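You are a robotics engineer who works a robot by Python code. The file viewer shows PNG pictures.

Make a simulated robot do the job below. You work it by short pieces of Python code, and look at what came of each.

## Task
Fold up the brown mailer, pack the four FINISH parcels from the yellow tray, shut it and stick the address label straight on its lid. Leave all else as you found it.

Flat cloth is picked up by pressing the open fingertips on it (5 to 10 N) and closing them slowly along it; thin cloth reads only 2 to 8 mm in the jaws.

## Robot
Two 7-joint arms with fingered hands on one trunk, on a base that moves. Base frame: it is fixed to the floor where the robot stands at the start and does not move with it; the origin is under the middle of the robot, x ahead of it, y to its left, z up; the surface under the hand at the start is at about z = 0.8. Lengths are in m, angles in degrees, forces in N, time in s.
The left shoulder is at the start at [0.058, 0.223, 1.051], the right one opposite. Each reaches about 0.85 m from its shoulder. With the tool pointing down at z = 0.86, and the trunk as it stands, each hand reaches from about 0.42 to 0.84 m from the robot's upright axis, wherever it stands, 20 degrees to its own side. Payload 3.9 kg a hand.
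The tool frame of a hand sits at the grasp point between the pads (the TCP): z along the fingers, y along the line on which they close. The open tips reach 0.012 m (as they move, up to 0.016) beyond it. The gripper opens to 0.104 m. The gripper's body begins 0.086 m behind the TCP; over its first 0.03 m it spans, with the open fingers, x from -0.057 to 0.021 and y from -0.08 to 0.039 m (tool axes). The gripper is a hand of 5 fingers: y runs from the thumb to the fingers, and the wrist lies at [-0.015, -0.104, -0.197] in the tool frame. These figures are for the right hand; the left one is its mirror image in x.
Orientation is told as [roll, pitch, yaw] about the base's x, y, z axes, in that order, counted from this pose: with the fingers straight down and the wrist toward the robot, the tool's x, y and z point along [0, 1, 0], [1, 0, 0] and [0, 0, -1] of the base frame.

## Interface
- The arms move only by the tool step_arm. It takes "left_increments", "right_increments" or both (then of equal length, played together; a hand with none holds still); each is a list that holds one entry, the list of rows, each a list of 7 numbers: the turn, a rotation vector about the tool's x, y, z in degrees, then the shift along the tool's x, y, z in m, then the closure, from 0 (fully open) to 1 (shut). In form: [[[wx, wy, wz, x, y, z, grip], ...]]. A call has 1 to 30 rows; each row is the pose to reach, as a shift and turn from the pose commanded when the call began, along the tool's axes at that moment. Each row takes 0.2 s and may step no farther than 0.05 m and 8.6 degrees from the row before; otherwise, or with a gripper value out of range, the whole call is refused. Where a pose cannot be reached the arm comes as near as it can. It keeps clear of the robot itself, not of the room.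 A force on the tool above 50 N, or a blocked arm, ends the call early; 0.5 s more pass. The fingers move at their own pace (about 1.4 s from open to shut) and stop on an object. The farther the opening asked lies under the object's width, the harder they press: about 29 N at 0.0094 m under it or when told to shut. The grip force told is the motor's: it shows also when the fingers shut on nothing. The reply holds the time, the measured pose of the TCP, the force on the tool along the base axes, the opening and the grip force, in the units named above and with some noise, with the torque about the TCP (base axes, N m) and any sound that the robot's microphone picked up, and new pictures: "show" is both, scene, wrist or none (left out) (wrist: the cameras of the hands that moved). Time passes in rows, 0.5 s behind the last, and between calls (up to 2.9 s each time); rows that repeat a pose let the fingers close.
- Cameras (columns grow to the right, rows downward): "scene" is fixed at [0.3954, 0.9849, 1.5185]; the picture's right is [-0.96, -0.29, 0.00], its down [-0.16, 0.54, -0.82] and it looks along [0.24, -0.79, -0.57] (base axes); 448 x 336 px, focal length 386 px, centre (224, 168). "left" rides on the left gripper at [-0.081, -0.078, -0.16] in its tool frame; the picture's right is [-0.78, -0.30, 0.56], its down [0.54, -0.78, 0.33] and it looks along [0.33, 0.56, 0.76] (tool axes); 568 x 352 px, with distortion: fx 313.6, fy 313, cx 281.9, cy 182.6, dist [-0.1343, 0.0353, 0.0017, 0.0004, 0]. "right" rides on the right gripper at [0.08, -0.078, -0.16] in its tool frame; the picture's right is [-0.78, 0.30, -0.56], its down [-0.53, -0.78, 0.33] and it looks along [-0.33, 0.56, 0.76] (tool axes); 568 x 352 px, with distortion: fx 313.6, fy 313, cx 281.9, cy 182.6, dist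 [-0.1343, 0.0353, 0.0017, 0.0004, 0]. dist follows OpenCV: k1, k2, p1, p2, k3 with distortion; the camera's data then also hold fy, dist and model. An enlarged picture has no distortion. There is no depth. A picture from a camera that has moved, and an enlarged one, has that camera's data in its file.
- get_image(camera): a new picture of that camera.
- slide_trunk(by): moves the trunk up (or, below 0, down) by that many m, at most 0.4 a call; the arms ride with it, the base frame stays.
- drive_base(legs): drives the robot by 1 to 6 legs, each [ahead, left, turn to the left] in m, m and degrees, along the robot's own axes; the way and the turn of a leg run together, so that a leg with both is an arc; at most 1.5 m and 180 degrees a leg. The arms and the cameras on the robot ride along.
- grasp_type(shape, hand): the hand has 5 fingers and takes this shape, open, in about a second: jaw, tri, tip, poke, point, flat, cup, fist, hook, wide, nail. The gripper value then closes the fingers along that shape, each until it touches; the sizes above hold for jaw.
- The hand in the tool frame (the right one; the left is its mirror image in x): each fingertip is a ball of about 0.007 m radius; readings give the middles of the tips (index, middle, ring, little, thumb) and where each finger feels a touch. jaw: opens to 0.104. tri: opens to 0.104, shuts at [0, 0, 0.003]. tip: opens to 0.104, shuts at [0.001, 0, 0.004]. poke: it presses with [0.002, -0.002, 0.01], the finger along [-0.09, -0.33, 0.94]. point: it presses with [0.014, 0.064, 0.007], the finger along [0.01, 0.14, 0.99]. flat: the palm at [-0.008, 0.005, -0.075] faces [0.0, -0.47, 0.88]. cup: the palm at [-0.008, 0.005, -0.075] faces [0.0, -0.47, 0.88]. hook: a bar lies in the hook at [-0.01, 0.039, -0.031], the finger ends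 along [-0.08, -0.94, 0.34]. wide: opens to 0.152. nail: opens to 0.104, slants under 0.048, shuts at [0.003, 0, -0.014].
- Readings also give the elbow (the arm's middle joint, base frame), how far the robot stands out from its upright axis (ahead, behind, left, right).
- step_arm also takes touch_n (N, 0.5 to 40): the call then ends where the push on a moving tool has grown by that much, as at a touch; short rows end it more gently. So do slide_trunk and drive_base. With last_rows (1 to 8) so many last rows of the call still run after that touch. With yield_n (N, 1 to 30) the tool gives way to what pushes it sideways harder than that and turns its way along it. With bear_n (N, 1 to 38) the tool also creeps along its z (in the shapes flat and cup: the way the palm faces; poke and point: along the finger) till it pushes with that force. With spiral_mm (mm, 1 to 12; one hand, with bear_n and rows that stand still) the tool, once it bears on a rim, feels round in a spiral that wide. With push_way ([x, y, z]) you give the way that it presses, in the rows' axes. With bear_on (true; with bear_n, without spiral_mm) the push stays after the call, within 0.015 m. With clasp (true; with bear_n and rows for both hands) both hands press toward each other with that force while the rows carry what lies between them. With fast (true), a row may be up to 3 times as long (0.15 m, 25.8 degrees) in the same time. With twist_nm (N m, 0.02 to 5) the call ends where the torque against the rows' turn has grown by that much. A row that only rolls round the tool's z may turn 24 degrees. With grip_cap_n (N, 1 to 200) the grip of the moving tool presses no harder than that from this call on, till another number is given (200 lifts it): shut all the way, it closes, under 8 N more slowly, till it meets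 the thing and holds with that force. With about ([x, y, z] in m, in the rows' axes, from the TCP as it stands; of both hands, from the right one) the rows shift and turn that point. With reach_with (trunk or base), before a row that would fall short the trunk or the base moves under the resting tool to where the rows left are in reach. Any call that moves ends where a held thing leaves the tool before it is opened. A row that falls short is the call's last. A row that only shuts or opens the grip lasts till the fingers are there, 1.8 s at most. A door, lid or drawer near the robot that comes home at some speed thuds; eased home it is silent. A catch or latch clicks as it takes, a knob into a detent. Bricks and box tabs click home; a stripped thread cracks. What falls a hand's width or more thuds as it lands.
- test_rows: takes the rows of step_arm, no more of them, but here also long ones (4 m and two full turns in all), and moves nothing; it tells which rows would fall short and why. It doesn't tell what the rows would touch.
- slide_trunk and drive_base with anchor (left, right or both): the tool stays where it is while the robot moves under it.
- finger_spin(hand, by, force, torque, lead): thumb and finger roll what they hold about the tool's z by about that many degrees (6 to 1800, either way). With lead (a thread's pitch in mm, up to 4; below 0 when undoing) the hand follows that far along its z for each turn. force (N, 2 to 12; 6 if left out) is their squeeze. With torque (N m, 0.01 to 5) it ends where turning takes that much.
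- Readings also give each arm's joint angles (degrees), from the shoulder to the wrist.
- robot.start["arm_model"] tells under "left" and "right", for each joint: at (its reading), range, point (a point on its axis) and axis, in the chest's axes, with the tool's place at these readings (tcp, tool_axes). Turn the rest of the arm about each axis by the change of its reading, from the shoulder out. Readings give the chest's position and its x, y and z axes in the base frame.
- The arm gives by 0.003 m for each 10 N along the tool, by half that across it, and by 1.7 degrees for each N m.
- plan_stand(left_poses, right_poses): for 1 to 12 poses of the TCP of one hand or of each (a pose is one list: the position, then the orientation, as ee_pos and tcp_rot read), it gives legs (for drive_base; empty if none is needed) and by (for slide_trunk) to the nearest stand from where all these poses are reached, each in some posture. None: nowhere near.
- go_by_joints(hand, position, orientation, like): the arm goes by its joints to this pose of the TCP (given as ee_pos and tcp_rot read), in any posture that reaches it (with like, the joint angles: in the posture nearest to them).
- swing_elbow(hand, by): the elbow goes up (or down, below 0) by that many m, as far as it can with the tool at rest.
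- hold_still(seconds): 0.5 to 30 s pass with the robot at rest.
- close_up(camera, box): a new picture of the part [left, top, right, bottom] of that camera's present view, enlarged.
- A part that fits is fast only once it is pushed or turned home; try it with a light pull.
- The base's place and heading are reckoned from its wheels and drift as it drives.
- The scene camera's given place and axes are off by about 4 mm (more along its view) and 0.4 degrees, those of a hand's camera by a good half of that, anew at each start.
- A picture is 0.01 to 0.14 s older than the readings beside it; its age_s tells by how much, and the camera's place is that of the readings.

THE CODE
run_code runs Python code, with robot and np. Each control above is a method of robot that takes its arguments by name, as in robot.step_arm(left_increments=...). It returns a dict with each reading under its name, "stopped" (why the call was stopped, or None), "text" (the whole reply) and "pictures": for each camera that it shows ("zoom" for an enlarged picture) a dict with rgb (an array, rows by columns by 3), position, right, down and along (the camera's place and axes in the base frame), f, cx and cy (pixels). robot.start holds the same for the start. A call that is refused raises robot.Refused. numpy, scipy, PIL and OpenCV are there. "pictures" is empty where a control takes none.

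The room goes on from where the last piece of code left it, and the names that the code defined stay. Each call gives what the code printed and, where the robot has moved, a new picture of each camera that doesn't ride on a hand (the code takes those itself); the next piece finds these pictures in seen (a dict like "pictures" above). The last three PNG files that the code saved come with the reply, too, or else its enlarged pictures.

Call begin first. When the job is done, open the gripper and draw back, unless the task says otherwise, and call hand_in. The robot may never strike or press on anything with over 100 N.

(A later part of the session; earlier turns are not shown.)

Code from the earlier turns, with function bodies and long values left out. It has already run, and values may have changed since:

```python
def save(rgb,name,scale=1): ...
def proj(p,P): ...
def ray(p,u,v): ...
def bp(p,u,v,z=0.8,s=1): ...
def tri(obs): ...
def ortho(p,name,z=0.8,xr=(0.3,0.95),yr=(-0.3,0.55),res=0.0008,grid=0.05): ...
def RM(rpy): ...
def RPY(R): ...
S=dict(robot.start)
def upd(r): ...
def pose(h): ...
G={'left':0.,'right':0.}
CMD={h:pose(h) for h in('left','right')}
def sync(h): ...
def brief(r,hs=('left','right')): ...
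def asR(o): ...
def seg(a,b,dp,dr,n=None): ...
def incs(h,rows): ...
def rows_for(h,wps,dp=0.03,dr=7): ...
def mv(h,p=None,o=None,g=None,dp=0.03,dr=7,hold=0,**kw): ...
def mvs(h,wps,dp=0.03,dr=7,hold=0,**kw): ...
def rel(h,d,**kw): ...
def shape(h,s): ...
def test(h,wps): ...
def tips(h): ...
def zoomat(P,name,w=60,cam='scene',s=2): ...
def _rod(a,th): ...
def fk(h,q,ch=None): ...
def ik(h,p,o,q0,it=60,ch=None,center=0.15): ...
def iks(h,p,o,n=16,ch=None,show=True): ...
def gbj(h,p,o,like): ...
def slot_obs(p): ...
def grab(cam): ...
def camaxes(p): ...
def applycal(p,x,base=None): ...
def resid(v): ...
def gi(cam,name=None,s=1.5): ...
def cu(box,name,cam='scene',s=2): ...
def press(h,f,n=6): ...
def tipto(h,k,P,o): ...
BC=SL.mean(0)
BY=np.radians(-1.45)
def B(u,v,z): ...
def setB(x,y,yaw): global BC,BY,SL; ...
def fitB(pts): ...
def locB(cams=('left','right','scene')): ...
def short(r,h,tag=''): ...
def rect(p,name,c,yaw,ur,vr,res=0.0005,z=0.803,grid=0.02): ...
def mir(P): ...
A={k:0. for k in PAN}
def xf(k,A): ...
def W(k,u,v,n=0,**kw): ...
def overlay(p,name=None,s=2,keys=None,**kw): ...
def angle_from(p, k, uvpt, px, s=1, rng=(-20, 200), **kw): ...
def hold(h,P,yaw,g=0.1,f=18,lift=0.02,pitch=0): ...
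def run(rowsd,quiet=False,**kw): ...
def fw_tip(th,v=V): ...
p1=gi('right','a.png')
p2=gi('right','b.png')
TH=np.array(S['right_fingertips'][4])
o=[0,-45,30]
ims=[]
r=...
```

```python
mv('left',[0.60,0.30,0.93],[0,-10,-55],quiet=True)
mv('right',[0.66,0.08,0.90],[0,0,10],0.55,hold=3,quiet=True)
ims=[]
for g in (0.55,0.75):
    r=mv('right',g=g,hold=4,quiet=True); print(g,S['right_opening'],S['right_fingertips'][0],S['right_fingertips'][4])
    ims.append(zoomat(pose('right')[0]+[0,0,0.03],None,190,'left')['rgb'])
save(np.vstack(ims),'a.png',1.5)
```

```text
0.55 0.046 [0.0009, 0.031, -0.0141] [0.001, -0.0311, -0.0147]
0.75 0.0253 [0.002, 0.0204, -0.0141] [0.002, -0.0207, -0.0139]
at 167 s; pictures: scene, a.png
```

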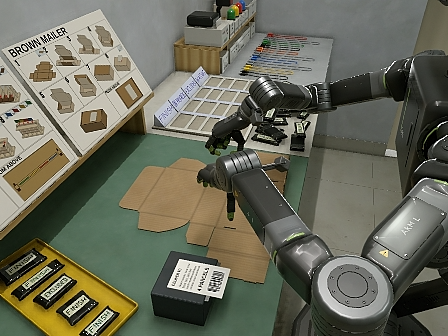

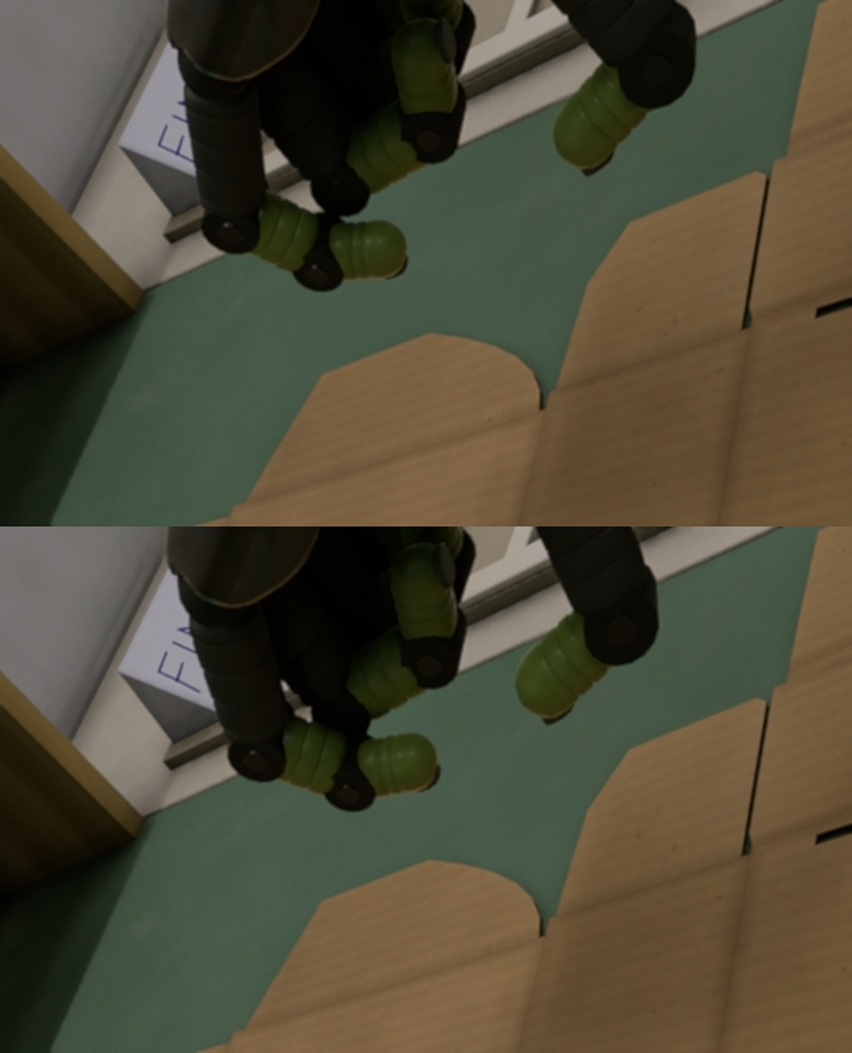

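```python
mv('right',[0.70,-0.05,0.92],[0,-10,60],0.55,hold=3,quiet=True)
locB(('left','right'))
hold('left',B(0.015,0.04,0),-72)
TH=np.array(S['right_fingertips'][4]); print(TH)
o=[0,-10,75]
mv('right',tipto('right',TH,B(0.193,-0.182,0.825),o),o,hold=2,quiet=True)
r=mv('right',tipto('right',TH,B(0.193,-0.182,0.80),o),o,dp=0.003,touch_n=2.5,quiet=True); short(r,'right'); print(tips('right'))
p=zoomat(tips('right')[4],'a.png',150,'right'); overlay(p,'a.png'); p=zoomat(tips('right')[4],'b.png',60,'scene')
```

```text
left [0, 1, 2, 3]; right [2]; B [0.5556 0.1455] 3.0 res [0.0008 0.0008 0.0009 0.0009 0.0007]
t=176 stop=None
 L p=[0.5682, 0.1855, 0.8137] r=[0.5, -1.7, -71.9] F=[-2.9, 4.3, 19.1] op=0.0924 gf=0.0
  | left_mean force: [-1.41, 2.17, 15.19]
  | left_touch: [-, [0.0084, 0.0547, 0.012], -, -, [-0.0014, -0.0587, 0.0093]]
  | right_mean force: [0.16, 0.3, -0.1]
  | left joints allow a turn about the tool's z of: [170.0, -160.0]
[ 0.0013 -0.0308 -0.0151]
 r [0.7664, 0.0047, 0.7988] F [0.6, 0.6, 1.8] [None, None, None, None, [-0.0031, -0.034, -0.007]] stopped in row 8 (right hand): the force on the tool changed by as much as was asked; the commanded pose now lies on the row's line, as far along as the tool got 
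[[ 0.7728  0.0311  0.8176]
 [ 0.7713 -0.0089  0.8441]
 [ 0.7859 -0.0175  0.8516]
 [ 0.796  -0.0231  0.8583]
 [ 0.7566 -0.0268  0.8082]]
at 180 s; pictures: scene, a.png, b.png
```

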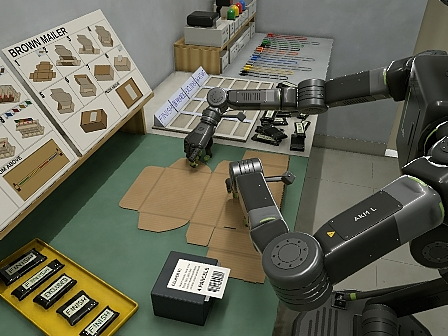

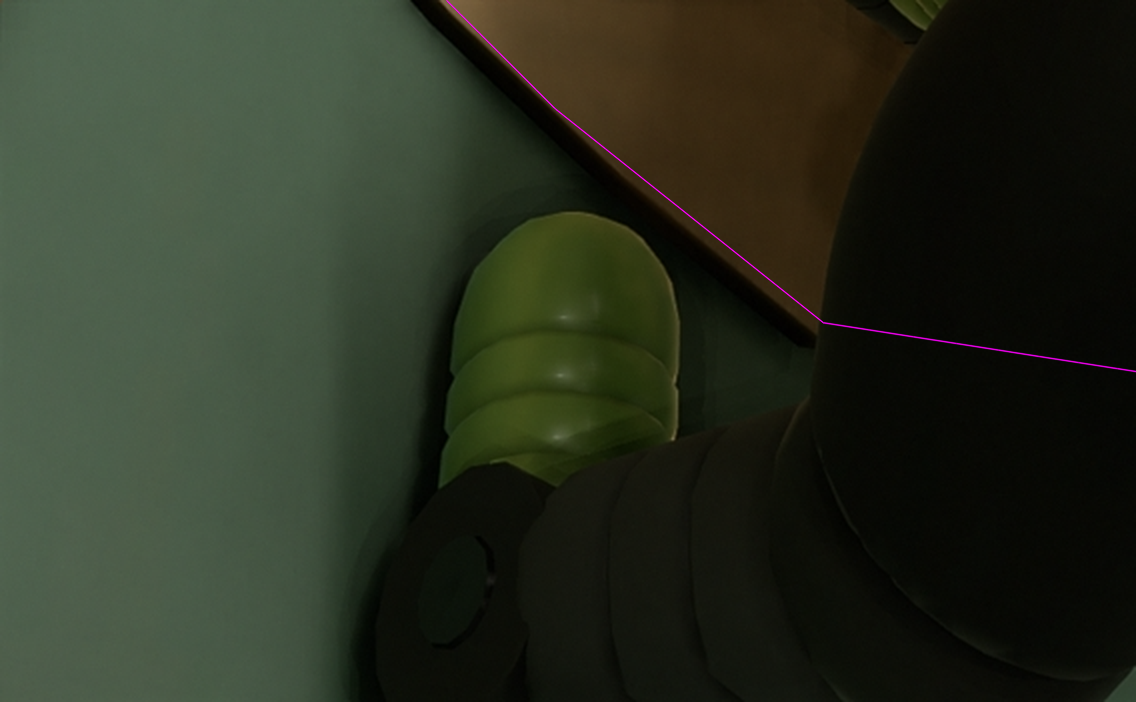

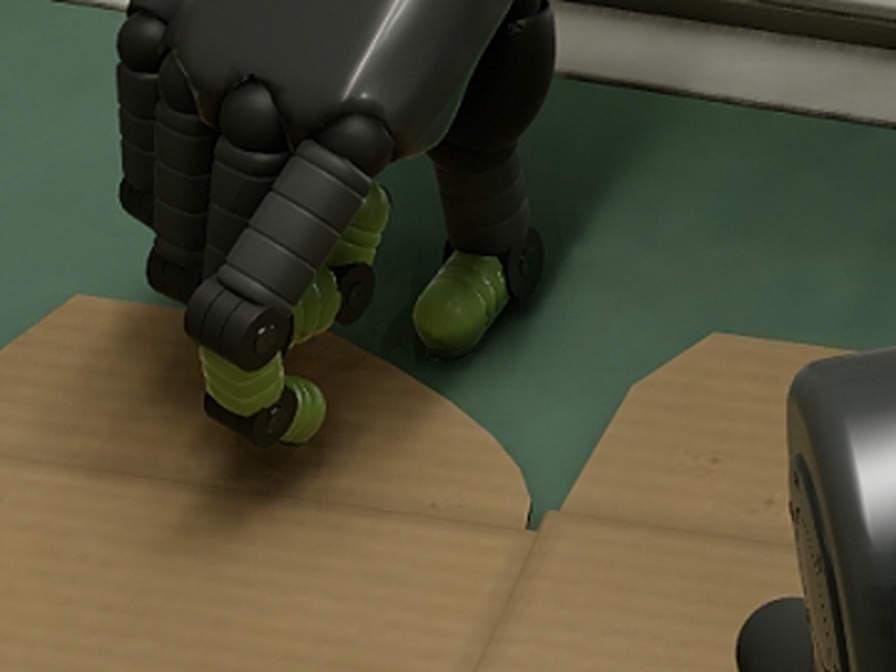

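```python
d=np.array([np.cos(np.radians(60)),np.sin(np.radians(60)),0]); P0=CMD['right'][0].copy()
for s in (0.006,0.010,0.013,0.016,0.019,0.022):
    r=mv('right',P0+d*s+[0,0,-0.0003],dp=0.002,hold=2,quiet=True); short(r,'right',s)
    if np.linalg.norm(r['right_mean force'][:2])>7: break
print(tips('right')[4])
p=zoomat(tips('right')[4],'a.png',150,'right'); overlay(p,'a.png'); p=zoomat(tips('right')[4],'b.png',60,'scene')
```

```text
0.006 r [0.7683, 0.0111, 0.7996] F [-0.35, -0.09, 1.64] [None, None, None, None, [-0.0021, -0.0351, -0.007]]  
0.01 r [0.7702, 0.0155, 0.7989] F [-0.17, -0.84, 1.22] [None, None, None, None, [-0.0029, -0.0328, -0.0069]]  
0.013 r [0.7728, 0.0158, 0.8005] F [-1.77, -1.92, 3.07] [None, None, None, None, [-0.002, -0.0311, -0.0064]]  
0.016 r [0.7735, 0.0172, 0.7977] F [-1.94, -3.7, 2.6] [None, None, None, None, [-0.0036, -0.0298, -0.0057]]  
0.019 r [0.7745, 0.0184, 0.7995] F [-1.86, -3.62, 2.92] [None, None, None, None, [-0.0034, -0.03, -0.0072]]  
0.022 r [0.7762, 0.0216, 0.7986] F [-1.91, -3.67, 2.76] [None, None, None, None, [-0.0029, -0.0301, -0.007]]  
[ 0.7667 -0.0101  0.8081]
at 188 s; pictures: scene, a.png, b.png
```

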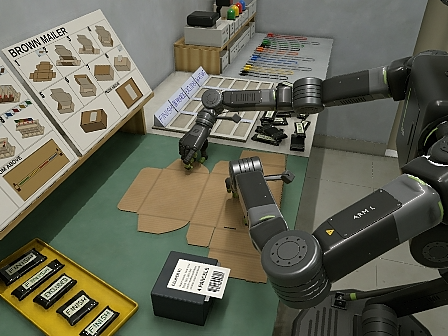

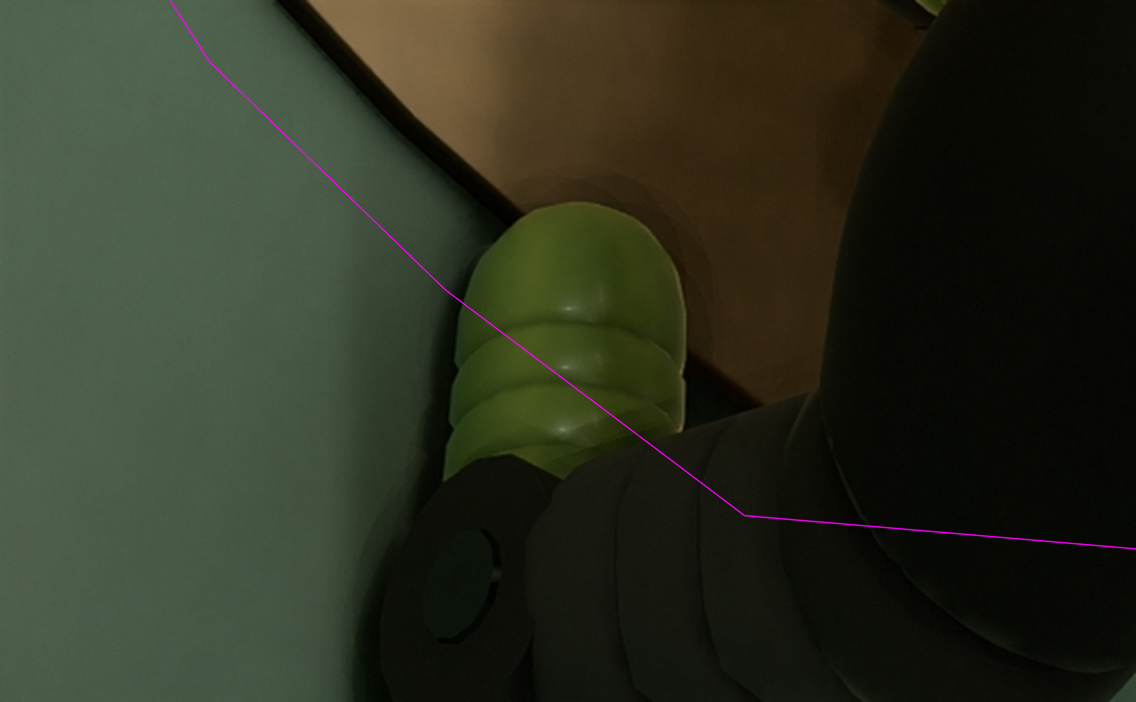

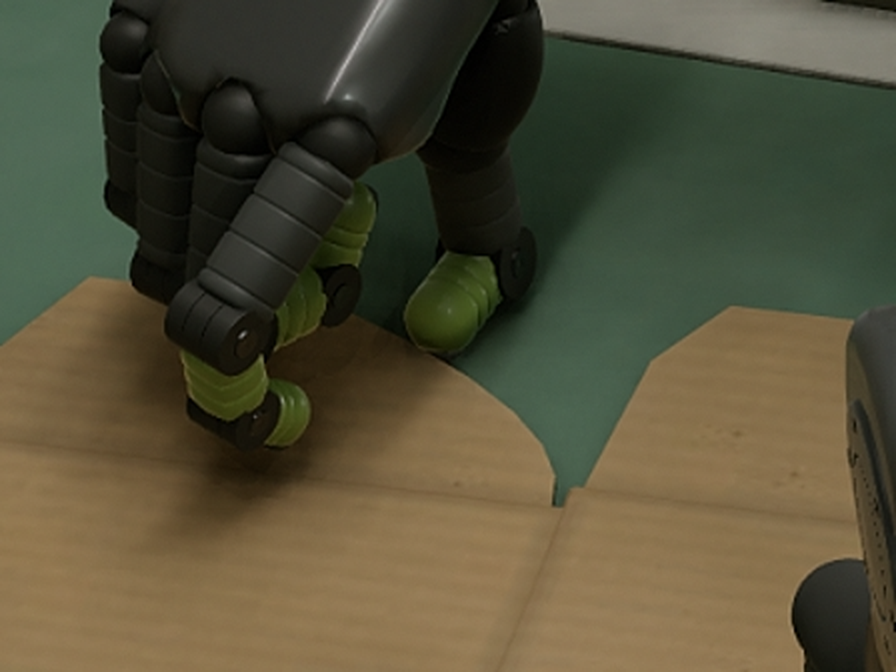

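```python
mv('right',CMD['right'][0]-d*0.02+[0,0,0.004],dp=0.005,quiet=True)
rel('right',[-0.02,-0.04,0.06],quiet=True)
rel('left',[0,0,0.10],dp=0.015,quiet=True)
mv('left',[0.56,0.22,0.95],[0,0,-50],0.3,quiet=True)
setB(0.556,0.146,6); locB(('left','right','scene'))
overlay(gi('left'),'a.png')
test('left',[(B(-0.079,-0.03,0.92),[0,0,0]),(B(-0.079,-0.03,0.85),[0,0,5]),(B(-0.079,-0.03,0.95),[0,10,0])])
```

```text
t=192 stop=stopped in row 4 (left hand): the held thing left the tool; the commanded pose is now the measured one
 L p=[0.5675, 0.186, 0.8263] r=[-0.1, -0.3, -71.8] F=[-0.8, 0.9, -0.3] op=0.0942 gf=0.1
  | left joints allow a turn about the tool's z of: [170.0, -160.0]
  | stopped in row 4 (left hand): the held thing left the tool; the commanded pose is now the measured one
left [2, 3]; right []; scene [0, 2]; B [0.5574 0.1436] 5.16 res [0.0023 0.0015 0.0019 0.0022]
every row is in reach
left fingertips at the last pose, as now bent (base frame): [[0.522, 0.1, 0.938], [0.522, 0.117, 0.938], [0.524, 0.133, 0.942], [0.527, 0.148, 0.955], [0.436, 0.106, 0.954]]
at 194 s; pictures: scene, a.png
```

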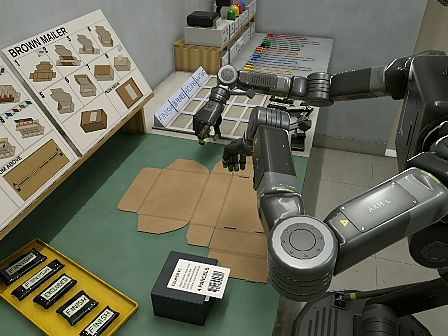

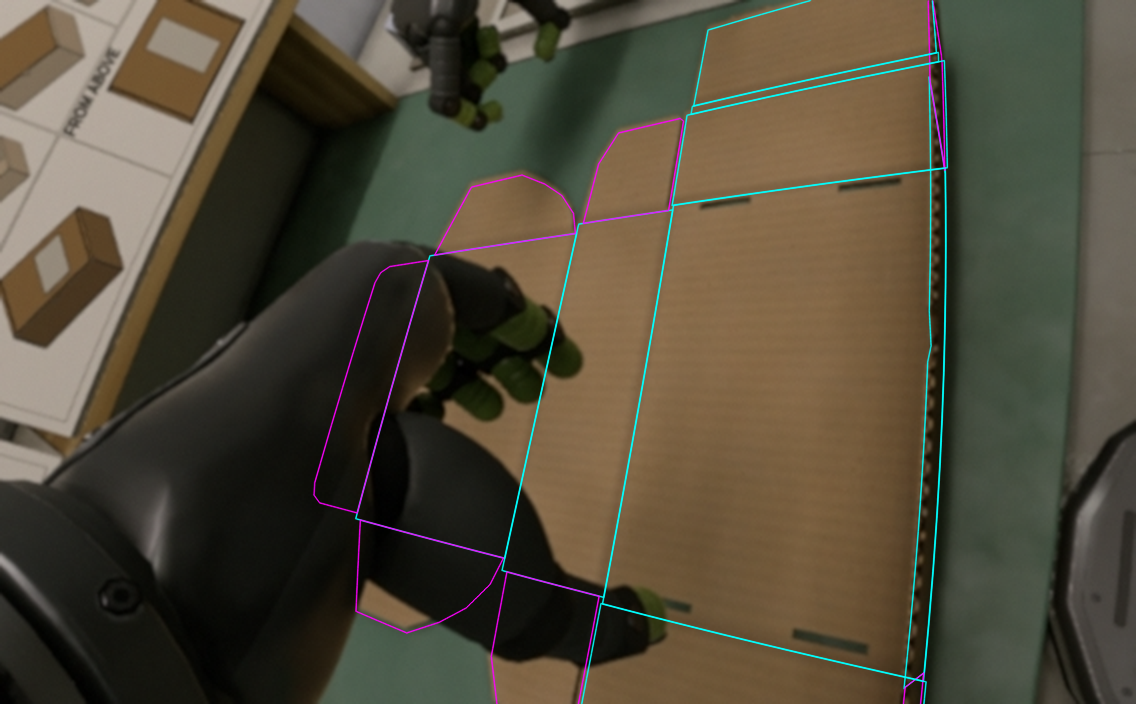

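```python
def up(h,dz,dp=0.015):
    T=CMD[h][0]+[0,0,dz]
    import io,contextlib
    for i in range(3):
        with contextlib.redirect_stdout(io.StringIO()): r=mv(h,T,dp=dp,quiet=True)
        if not r['stopped']: break
        if 'left the tool' not in r['stopped']: brief(r,[h]); break
    return r
locB(('left',))
yw=np.degrees(BY)
mv('left',B(-0.079,-0.03,0.93),[0,0,yw],0.5,quiet=True)
r=mv('left',B(-0.079,-0.03,0.852),dp=0.01,touch_n=3,quiet=True); short(r,'left')
r=mv('left',g=1.0,hold=4,grip_cap_n=14); 
gi('left','a.png');
```

```text
left [2, 3]; B [0.5588 0.142 ] 4.75 res [0.0004 0.0004]
 l [0.4803, 0.1055, 0.8504] F [-0.2, -0.1, 0.0] None  
t=203 stop=None
 L p=[0.4804, 0.1056, 0.8503] r=[0.1, -0.1, 4.6] F=[-0.2, 0.2, -0.3] op=0.0002 gf=14.2
  | left_mean force: [-0.03, 0.0, 0.03]
  | left_touch: [[-0.0042, -0.0028, 0.0034], [0.0111, -0.0035, 0.0028], [0.0274, -0.0037, 0.001], -, [-0.0006, -0.0058, 0.0022]]
  | right_mean force: [0.06, -0.08, 0.07]
  | left joints allow a turn about the tool's z of: [80.0, -60.0]
at 203 s; pictures: scene, a.png
```

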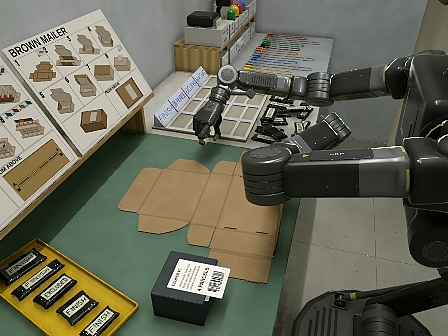

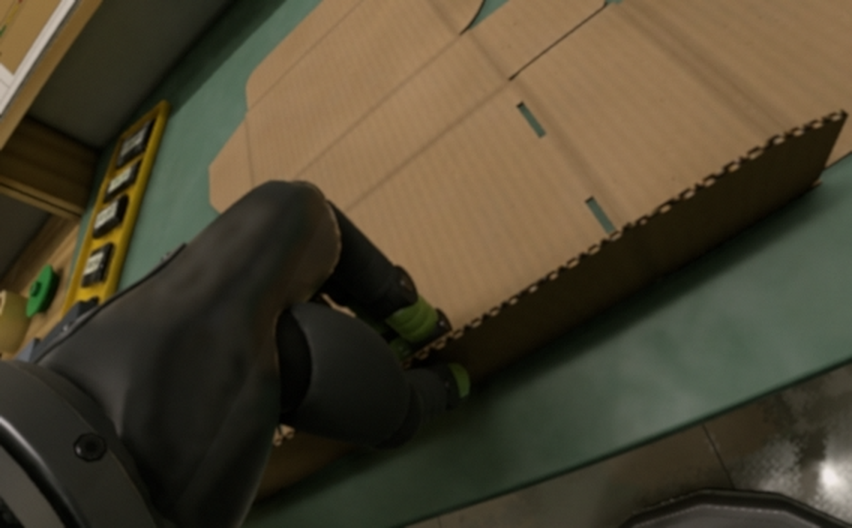

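```python
setB(0.55,0.144,0)
r=mv('left',B(-0.079,-0.03,0.95)+[0.02,0,0],[0,10,0],dp=0.008,dr=2,hold=3)
o=[0,-33,80]
mv('right',tipto('right',TH,B(0.20,-0.215,0.86),o),o,quiet=True,hold=2)
p1=gi('right','a.png'); p2=zoomat(B(0.2,-0.17,0.84),'b.png',110)
```

```text
t=206 stop=None
 L p=[0.4898, 0.1127, 0.9496] r=[-0.1, 10.0, -0.3] F=[-0.5, -0.3, -1.7] op=0.0002 gf=13.6
  | left_mean force: [-0.5, -0.15, -0.59]
  | left_touch: [[-0.0062, -0.0018, 0.0032], [0.0111, -0.0032, 0.0026], [0.0268, -0.0035, -0.0001], -, [-0.0002, -0.0056, 0.0023]]
  | right_mean force: [-0.18, 0.08, 0.04]
  | left joints allow a turn about the tool's z of: [250.0, -110.0]
at 209 s; pictures: scene, a.png, b.png
```

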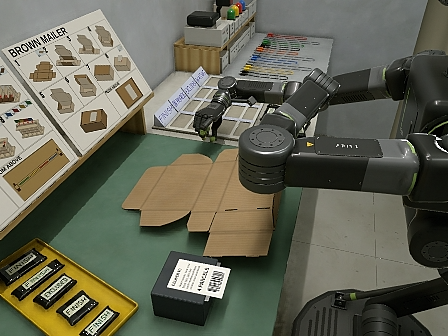

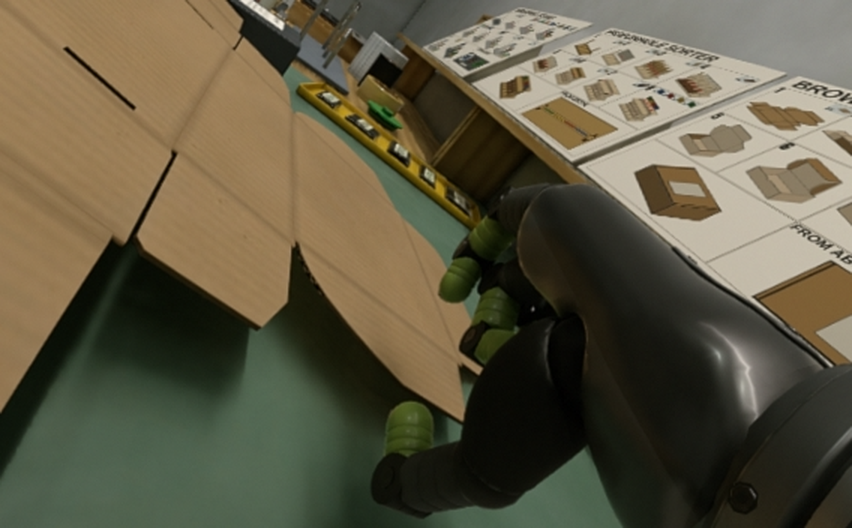

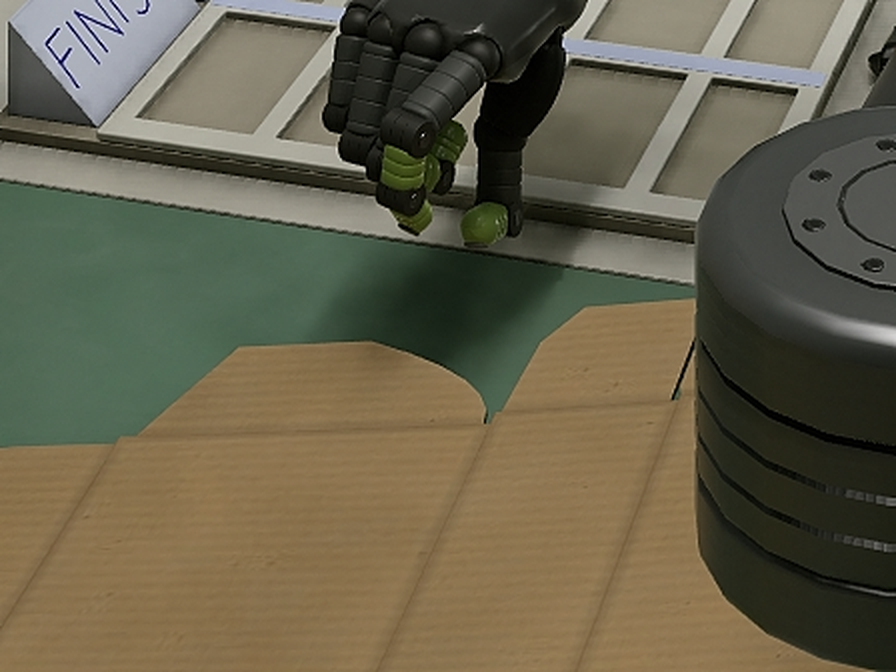

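```python
print('wing corner .222',tri([(p1,403,386,1.5),(p2,372,341,2)]))
print('wing corner .279',tri([(p1,463,423,1.5),(p2,239,347,2)]))
print('notch',tri([(p1,296,243,1.5),(p2,487,424,2)]))
print('ear corner',tri([(p1,258,328,1.5),(p2,586,307,2)]))
print(tips('right'))
```

```text
wing corner .222 (array([ 0.7764, -0.0143,  0.8321]), array([0.0017, 0.0017]))
wing corner .279 (array([ 0.8316, -0.0095,  0.8209]), array([0.0004, 0.0004]))
notch (array([0.7081, 0.0457, 0.8436]), array([0.0014, 0.0014]))
ear corner (array([ 0.6927, -0.0373,  0.8487]), array([0.0008, 0.0008]))
[[ 0.7587 -0.018   0.8919]
 [ 0.7595 -0.0651  0.9012]
 [ 0.7744 -0.0748  0.9063]
 [ 0.7845 -0.0819  0.9114]
 [ 0.7494 -0.069   0.8599]]
at 209 s; pictures: none, as the robot has not moved
```

```python
o=[0,-35,85]
mv('right',tipto('right',TH,[0.752,-0.06,0.83],o),o,quiet=True)
r=mvs('right',[(tipto('right',TH,[0.752,-0.035,0.819],o),o),(tipto('right',TH,[0.757,0.007,0.819],o),o)],dp=0.005,touch_n=2.5,quiet=True); short(r,'right')
r=mv('right',tipto('right',TH,[0.757,0.007,0.829],o),o,dp=0.004,hold=3,quiet=True); short(r,'right')
gi('right','a.png')
r=mv('left',B(-0.079,-0.03,0.854)+[0.003,0,0],[0,4,0],dp=0.008,dr=2,hold=3)
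gi('right','b.png');
```

```text
t=209 stop=None
 R p=[0.7551, -0.0307, 0.8507] r=[-0.1, -34.3, 82.7] F=[-0.2, 0.1, -0.1] op=0.0460 gf=0.0
  | left_touch: [[-0.0081, -0.0013, 0.0036], [0.0102, -0.0018, 0.0031], [0.027, -0.0027, -0.0007], -, [0.0001, -0.0053, 0.0033]]
  | right hand out of reach, approached as far as the arm can: row 2 (row 2: the arm is stretched; short by 0.016 m and 3.0 degrees)
  | right joints allow a turn about the tool's z of: [0.0, 0.0]
 r [0.7546, -0.0256, 0.8474] F [0.8, -1.0, 0.1] None  
t=212 stop=None
 R p=[0.7542, 0.0045, 0.842] r=[0.3, -34.4, 83.9] F=[0.0, 0.4, -0.4] op=0.0460 gf=0.0
  | left_touch: [[-0.0063, -0.0005, 0.0044], [0.011, -0.0027, 0.0019], [0.0272, -0.0037, 0.0008], -, [0.0002, -0.0049, 0.0028]]
  | right hand out of reach, approached as far as the arm can: row 9 (row 9: the arm is stretched; short by 0.005 m and 0.0 degrees)
  | right joints allow a turn about the tool's z of: [0.0, 0.0]
 r [0.7542, 0.0045, 0.842] F [0.0, 0.4, -0.4] None  
t=216 stop=None
 L p=[0.4725, 0.1127, 0.855] r=[0.1, 4.0, -0.1] F=[-0.2, 0.1, 0.0] op=0.0002 gf=14.4
  | left_mean force: [-0.03, 0.14, -0.25]
  | left_touch: [[-0.0059, -0.0014, 0.0053], [0.0098, -0.0016, 0.0019], [0.0268, -0.0039, 0.0007], -, [-0.0001, -0.0049, 0.0022]]
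  | right_mean force: [-0.12, -0.18, 0.28]
  | left joints allow a turn about the tool's z of: [80.0, -70.0]
at 216 s; pictures: scene, a.png, b.png
```

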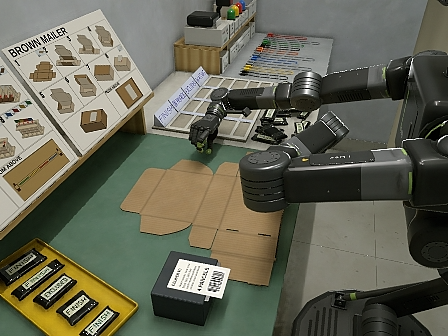

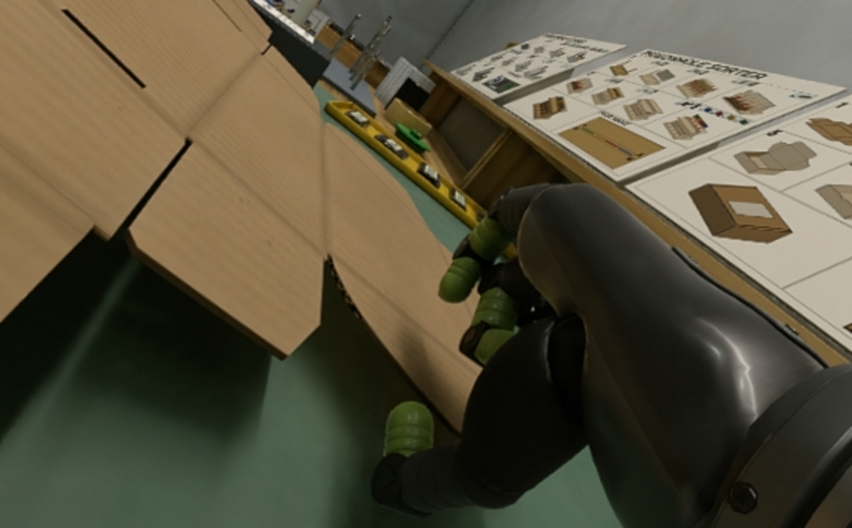

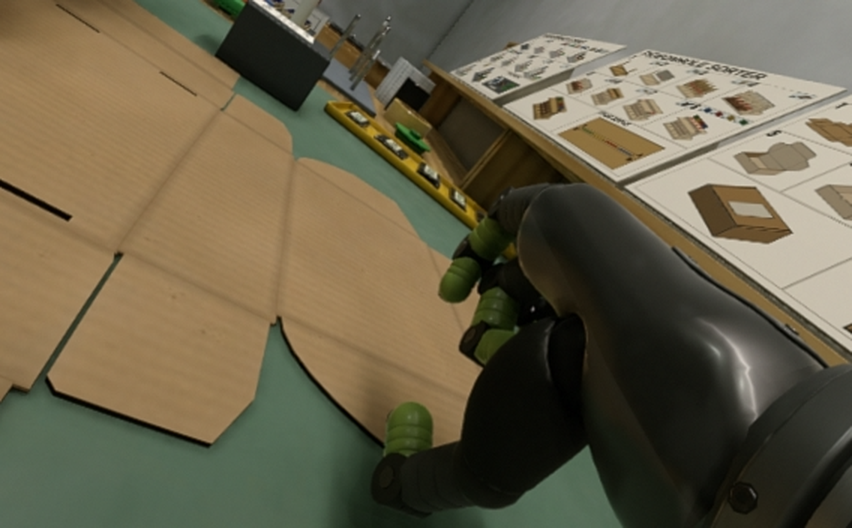

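```python
class Halt(Exception): pass
def run(rowsd,quiet=True,soft=False,**kw):
    n=max(len(v) for v in rowsd.values())
    rowsd={h:v+[v[-1]]*(n-len(v)) for h,v in rowsd.items()}
    for i in range(0,n,30):
        a={h+'_increments':incs(h,v[i:i+30]) for h,v in rowsd.items()}
        r=upd(robot.step_arm(**a,**kw))
        sh='out of reach' in r['text'] or 'short by' in r['text']
        bad=r['stopped'] or sh
        for h,v in rowsd.items():
            p,R,g=v[i:i+30][-1]; G[h]=g
            if bad or 'bear_n' in kw or 'yield_n' in kw or 'reach_with' in kw: sync(h)
            else: CMD[h]=(np.array(p),R)
        if bad: break
    expected=('touch_n' in kw and r['stopped'] and 'as much as was asked' in r['stopped'] and not sh)
    if not quiet or (bad and not expected): brief(r,list(rowsd))
    if bad and not expected and not soft: raise Halt()
    return r
def up(h,dz,dp=0.015):
    T=CMD[h][0]+[0,0,dz]
    for i in range(3):
        r=mv(h,T,dp=dp,soft=True)
        if not r['stopped']: break
        if 'left the tool' not in r['stopped']: raise Halt()
    return r
def press(h,f,n=6):
    r=run({h:[(CMD[h][0],CMD[h][1],G[h])]*n},bear_n=f,bear_on=True); short(r,h,'press'); return r
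def trunk(by,anchor='both'):
    r=upd(robot.slide_trunk(by=by,anchor=anchor) if anchor else robot.slide_trunk(by=by)); sync('left');sync('right'); print('trunk',r['stopped'],S['chest position'],S['trunk travel left (down, up)']); return r
mv('right',tipto('right',TH,[0.74,-0.05,0.85],[0,-33,78]),[0,-33,78])
trunk(-0.10)
o=[0,-35,80]
test('right',[(tipto('right',TH,[0.752,-0.06,0.83],o),o),(tipto('right',TH,[0.757,0.007,0.819],o),o)])
r=mv('left',B(-0.079,-0.03,0.95)+[0.015,-0.008,0],[0,10,-2],dp=0.008,dr=2,hold=3,quiet=False)
p1=gi('right','a.png'); p2=zoomat(B(0.2,-0.17,0.84),'b.png',110)
```

```text
trunk None [0.1579, 0.1413, 1.0463] [-0.165, 0.226]
every row is in reach
right fingertips at the last pose, as now bent (base frame): [[0.766, 0.057, 0.853], [0.767, 0.01, 0.86], [0.783, 0.0, 0.865], [0.793, -0.007, 0.87], [0.758, 0.008, 0.818]]
t=222 stop=None
 L p=[0.4839, 0.1056, 0.9489] r=[-0.1, 10.1, -1.8] F=[-0.3, 0.7, -0.6] op=0.0002 gf=13.9
  | left_mean force: [-0.06, -0.06, -0.58]
  | left_touch: [[-0.0061, 0.0007, 0.0056], [0.0097, -0.0024, 0.002], [0.0277, -0.004, -0.0001], -, [0.0006, -0.0038, 0.0033]]
  | right_mean force: [0.03, 0.04, 0.37]
  | left joints allow a turn about the tool's z of: [250.0, -100.0]
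at 222 s; pictures: scene, a.png, b.png
```

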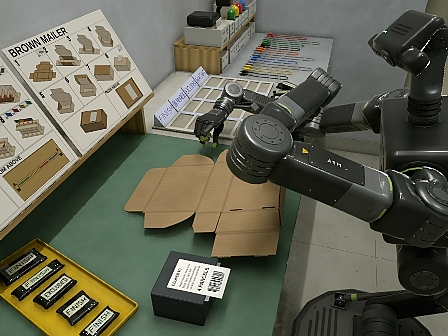

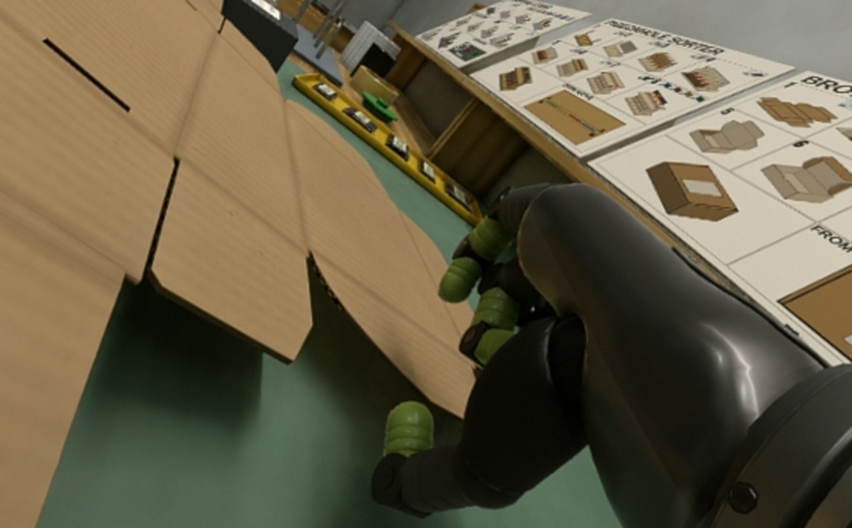

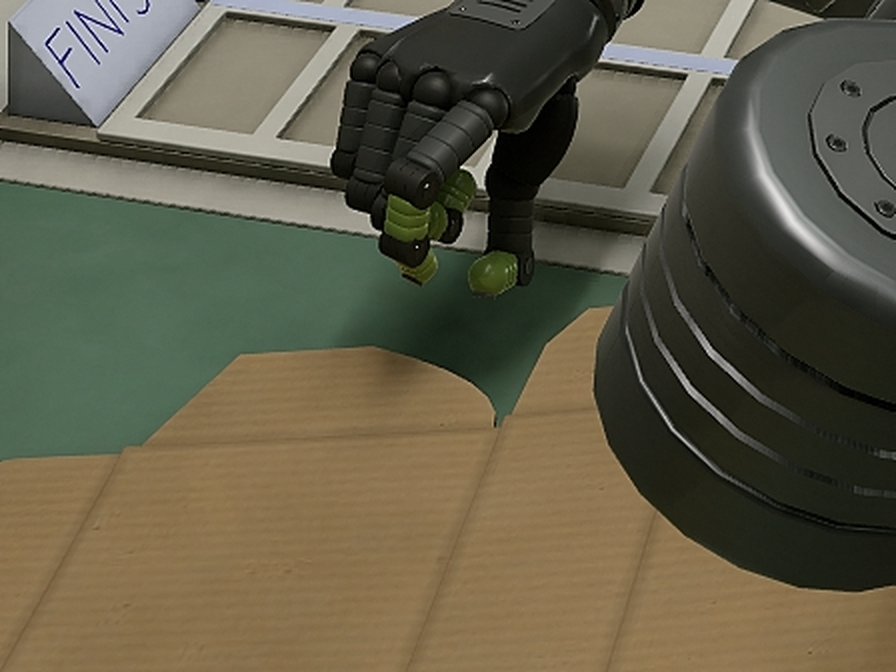

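```python
c1=tri([(p1,428,399,1.5),(p2,374,346,2)]); c2=tri([(p1,310,252,1.5),(p2,496,427,2)]); print(c1,c2,tri([(p1,291,364,1.5),(p2,589,308,2)]))
E=c1[0]+[-0.022,0.011,0.004]; print(E)
o=[0,-35,78]
mv('right',tipto('right',TH,[E[0]-0.004,E[1]-0.05,0.83],o),o)
r=mvs('right',[(tipto('right',TH,[E[0]-0.004,E[1]-0.03,E[2]-0.017],o),o),(tipto('right',TH,[E[0]+0.005,E[1]+0.008,E[2]-0.017],o),o)],dp=0.005,touch_n=2.5); short(r,'right')
r=rel('right',[0,0,0.011],dp=0.004,hold=3); short(r,'right')
gi('right','a.png'); zoomat(B(0.2,-0.17,0.84),'b.png',110);
```

```text
(array([ 0.7735, -0.0103,  0.8321]), array([0.0009, 0.0009])) (array([0.7046, 0.0457, 0.8431]), array([0.0015, 0.0015])) (array([ 0.6921, -0.0384,  0.848 ]), array([0.0011, 0.0011]))
[7.515e-01 7.000e-04 8.361e-01]
 r [0.7656, 0.0432, 0.8242] F [0.3, 0.3, -0.1] None  
 r [0.7643, 0.0416, 0.8346] F [0.16, -0.19, -0.03] None
at 227 s; pictures: scene, a.png, b.png
```

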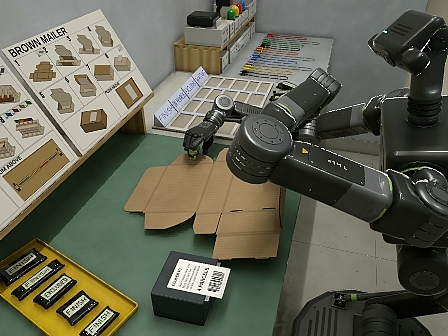

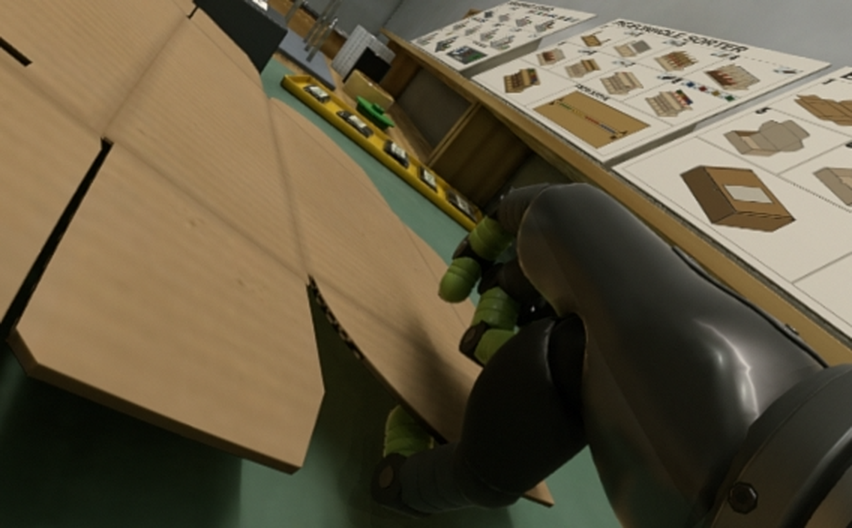

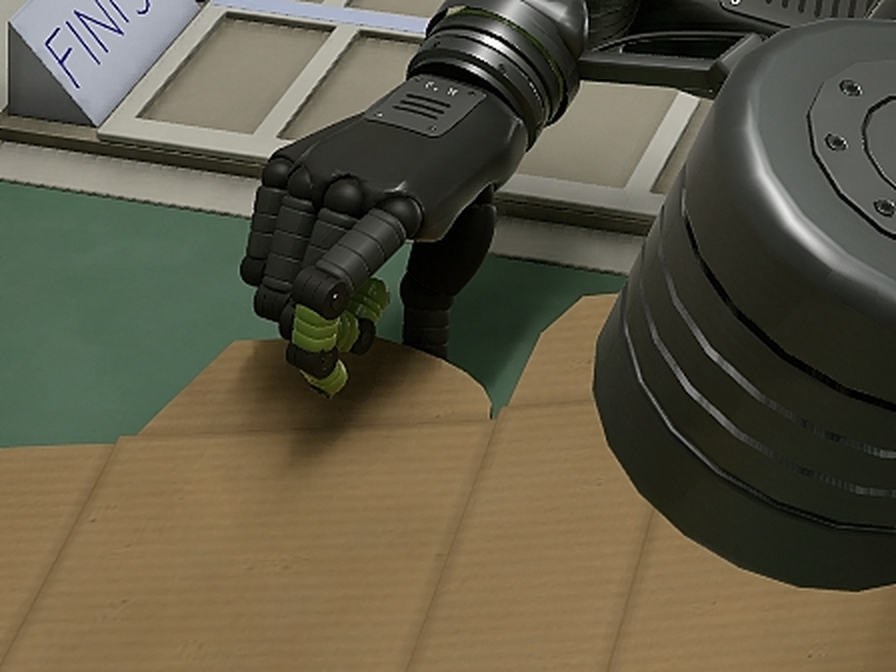

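```python
r=mv('left',[0.469,0.106,0.853],[0,-2,2],dp=0.008,dr=2,hold=3,quiet=False)
r=mv('left',g=0.5,hold=2,soft=True)
up('left',0.08)
mv('left',[0.56,0.22,0.94],[0,0,-55],0.1)
setB(0.549,0.142,4.5); locB(('left',))
A['K']=15
overlay(gi('left'),'a.png'); gi('right','b.png');
```

```text
t=230 stop=None
 L p=[0.4672, 0.1063, 0.8514] r=[0.0, -1.9, 2.0] F=[0.1, 0.5, -0.2] op=0.0002 gf=13.9
  | left_mean force: [0.49, -0.01, 0.59]
  | left_touch: [[-0.0058, -0.0014, 0.0053], [0.0096, -0.0022, 0.0032], [0.027, -0.0027, 0.0007], -, [0.0003, -0.0049, 0.0017]]
  | right_mean force: [0.26, -0.04, -0.8]
  | right_touch: [-, -, -, -, [0.0023, -0.0276, -0.0211]]
  | left joints allow a turn about the tool's z of: [280.0, -50.0]
left [2, 3]; B [0.5554 0.1266] 4.24 res [0.004 0.004]
at 236 s; pictures: scene, a.png, b.png
```

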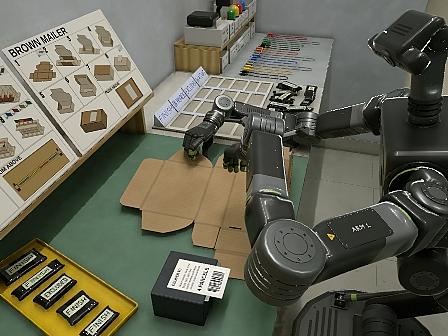

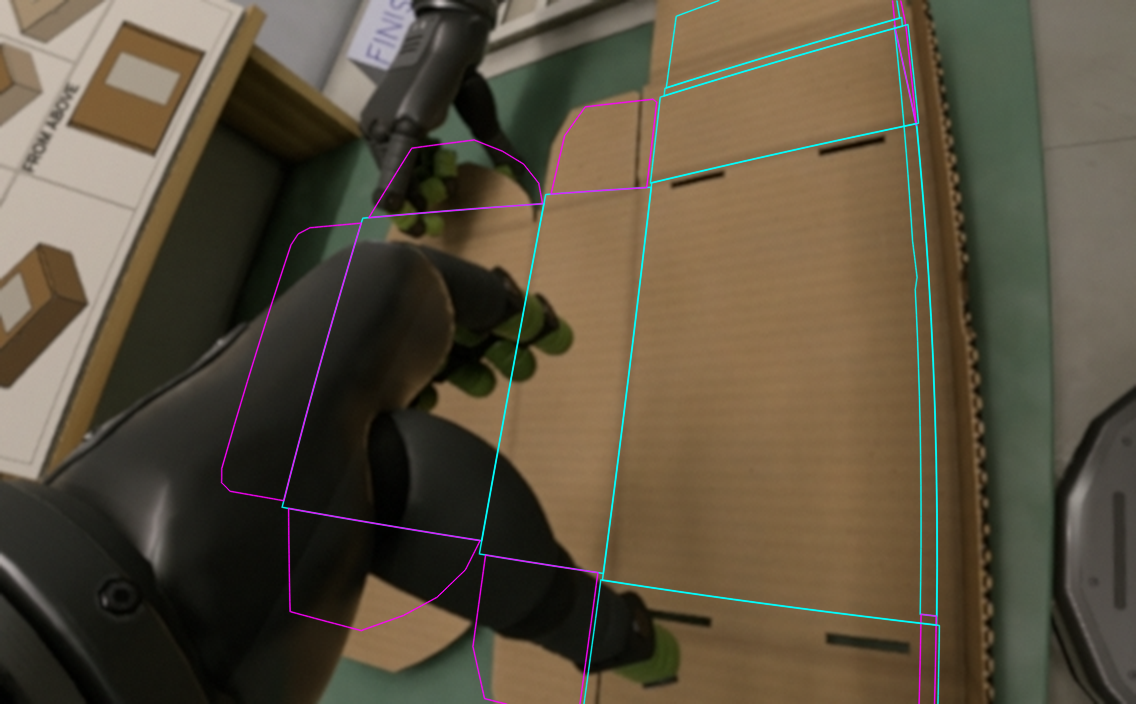

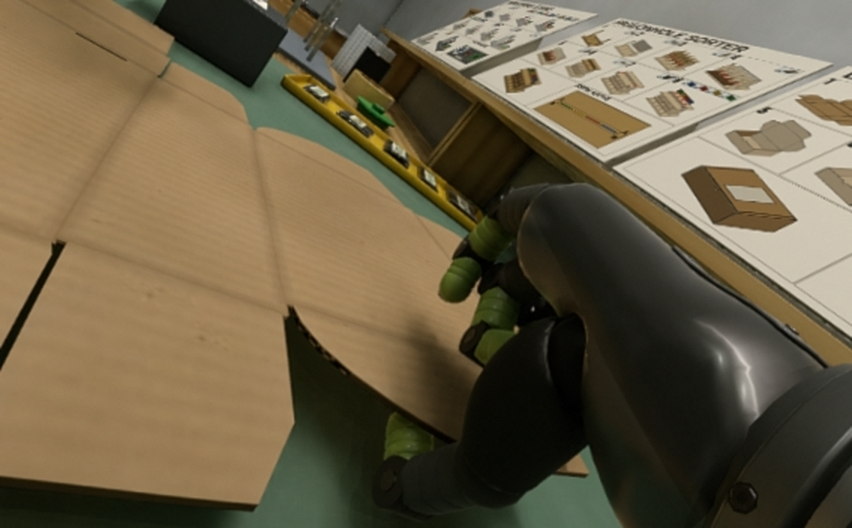

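```python
setB(0.549,0.141,4.3)
def hold(h,P,yaw,g=0.1,f=18,lift=0.02,pitch=0,z0=0.83):
    p=CMD[h][0]
    if p[2]<0.83: up(h,0.815+lift-p[2],0.01)
    mv(h,[P[0],P[1],z0],[0,pitch,yaw],g,dp=0.02)
    r=run({h:rows_for(h,[([P[0],P[1],0.803],)],0.004)},touch_n=5)
    press(h,f,8)
hold('left',B(0.018,0.025,0),-75,f=20,z0=0.845)
locB(('left',))
r=upd(robot.hold_still(seconds=0.5)); short(r,'right')
overlay(gi('left'),'a.png'); overlay(gi('right'),'b.png'); t=tips('right')[4]
def toB(P):
    d=np.array(P)-BC; return np.array([d[0]*np.cos(BY)+d[1]*np.sin(BY),-d[0]*np.sin(BY)+d[1]*np.cos(BY),P[2]]).round(4)
print(toB(t))
```

```text
press l [0.5643, 0.1661, 0.8138] F [-0.05, 2.54, 17.28] [None, [0.0087, 0.0556, 0.0122], None, None, [-0.0009, -0.0581, 0.0082]]  
left [2, 3]; B [0.5461 0.1454] 5.5 res [0.0001 0.0001]
 r [0.7643, 0.0439, 0.8336] F [-0.31, -1.13, -2.65] [None, None, None, None, [0.0029, -0.0278, -0.019]]  
[ 0.1967 -0.1543  0.8281]
at 243 s; pictures: scene, a.png, b.png
```

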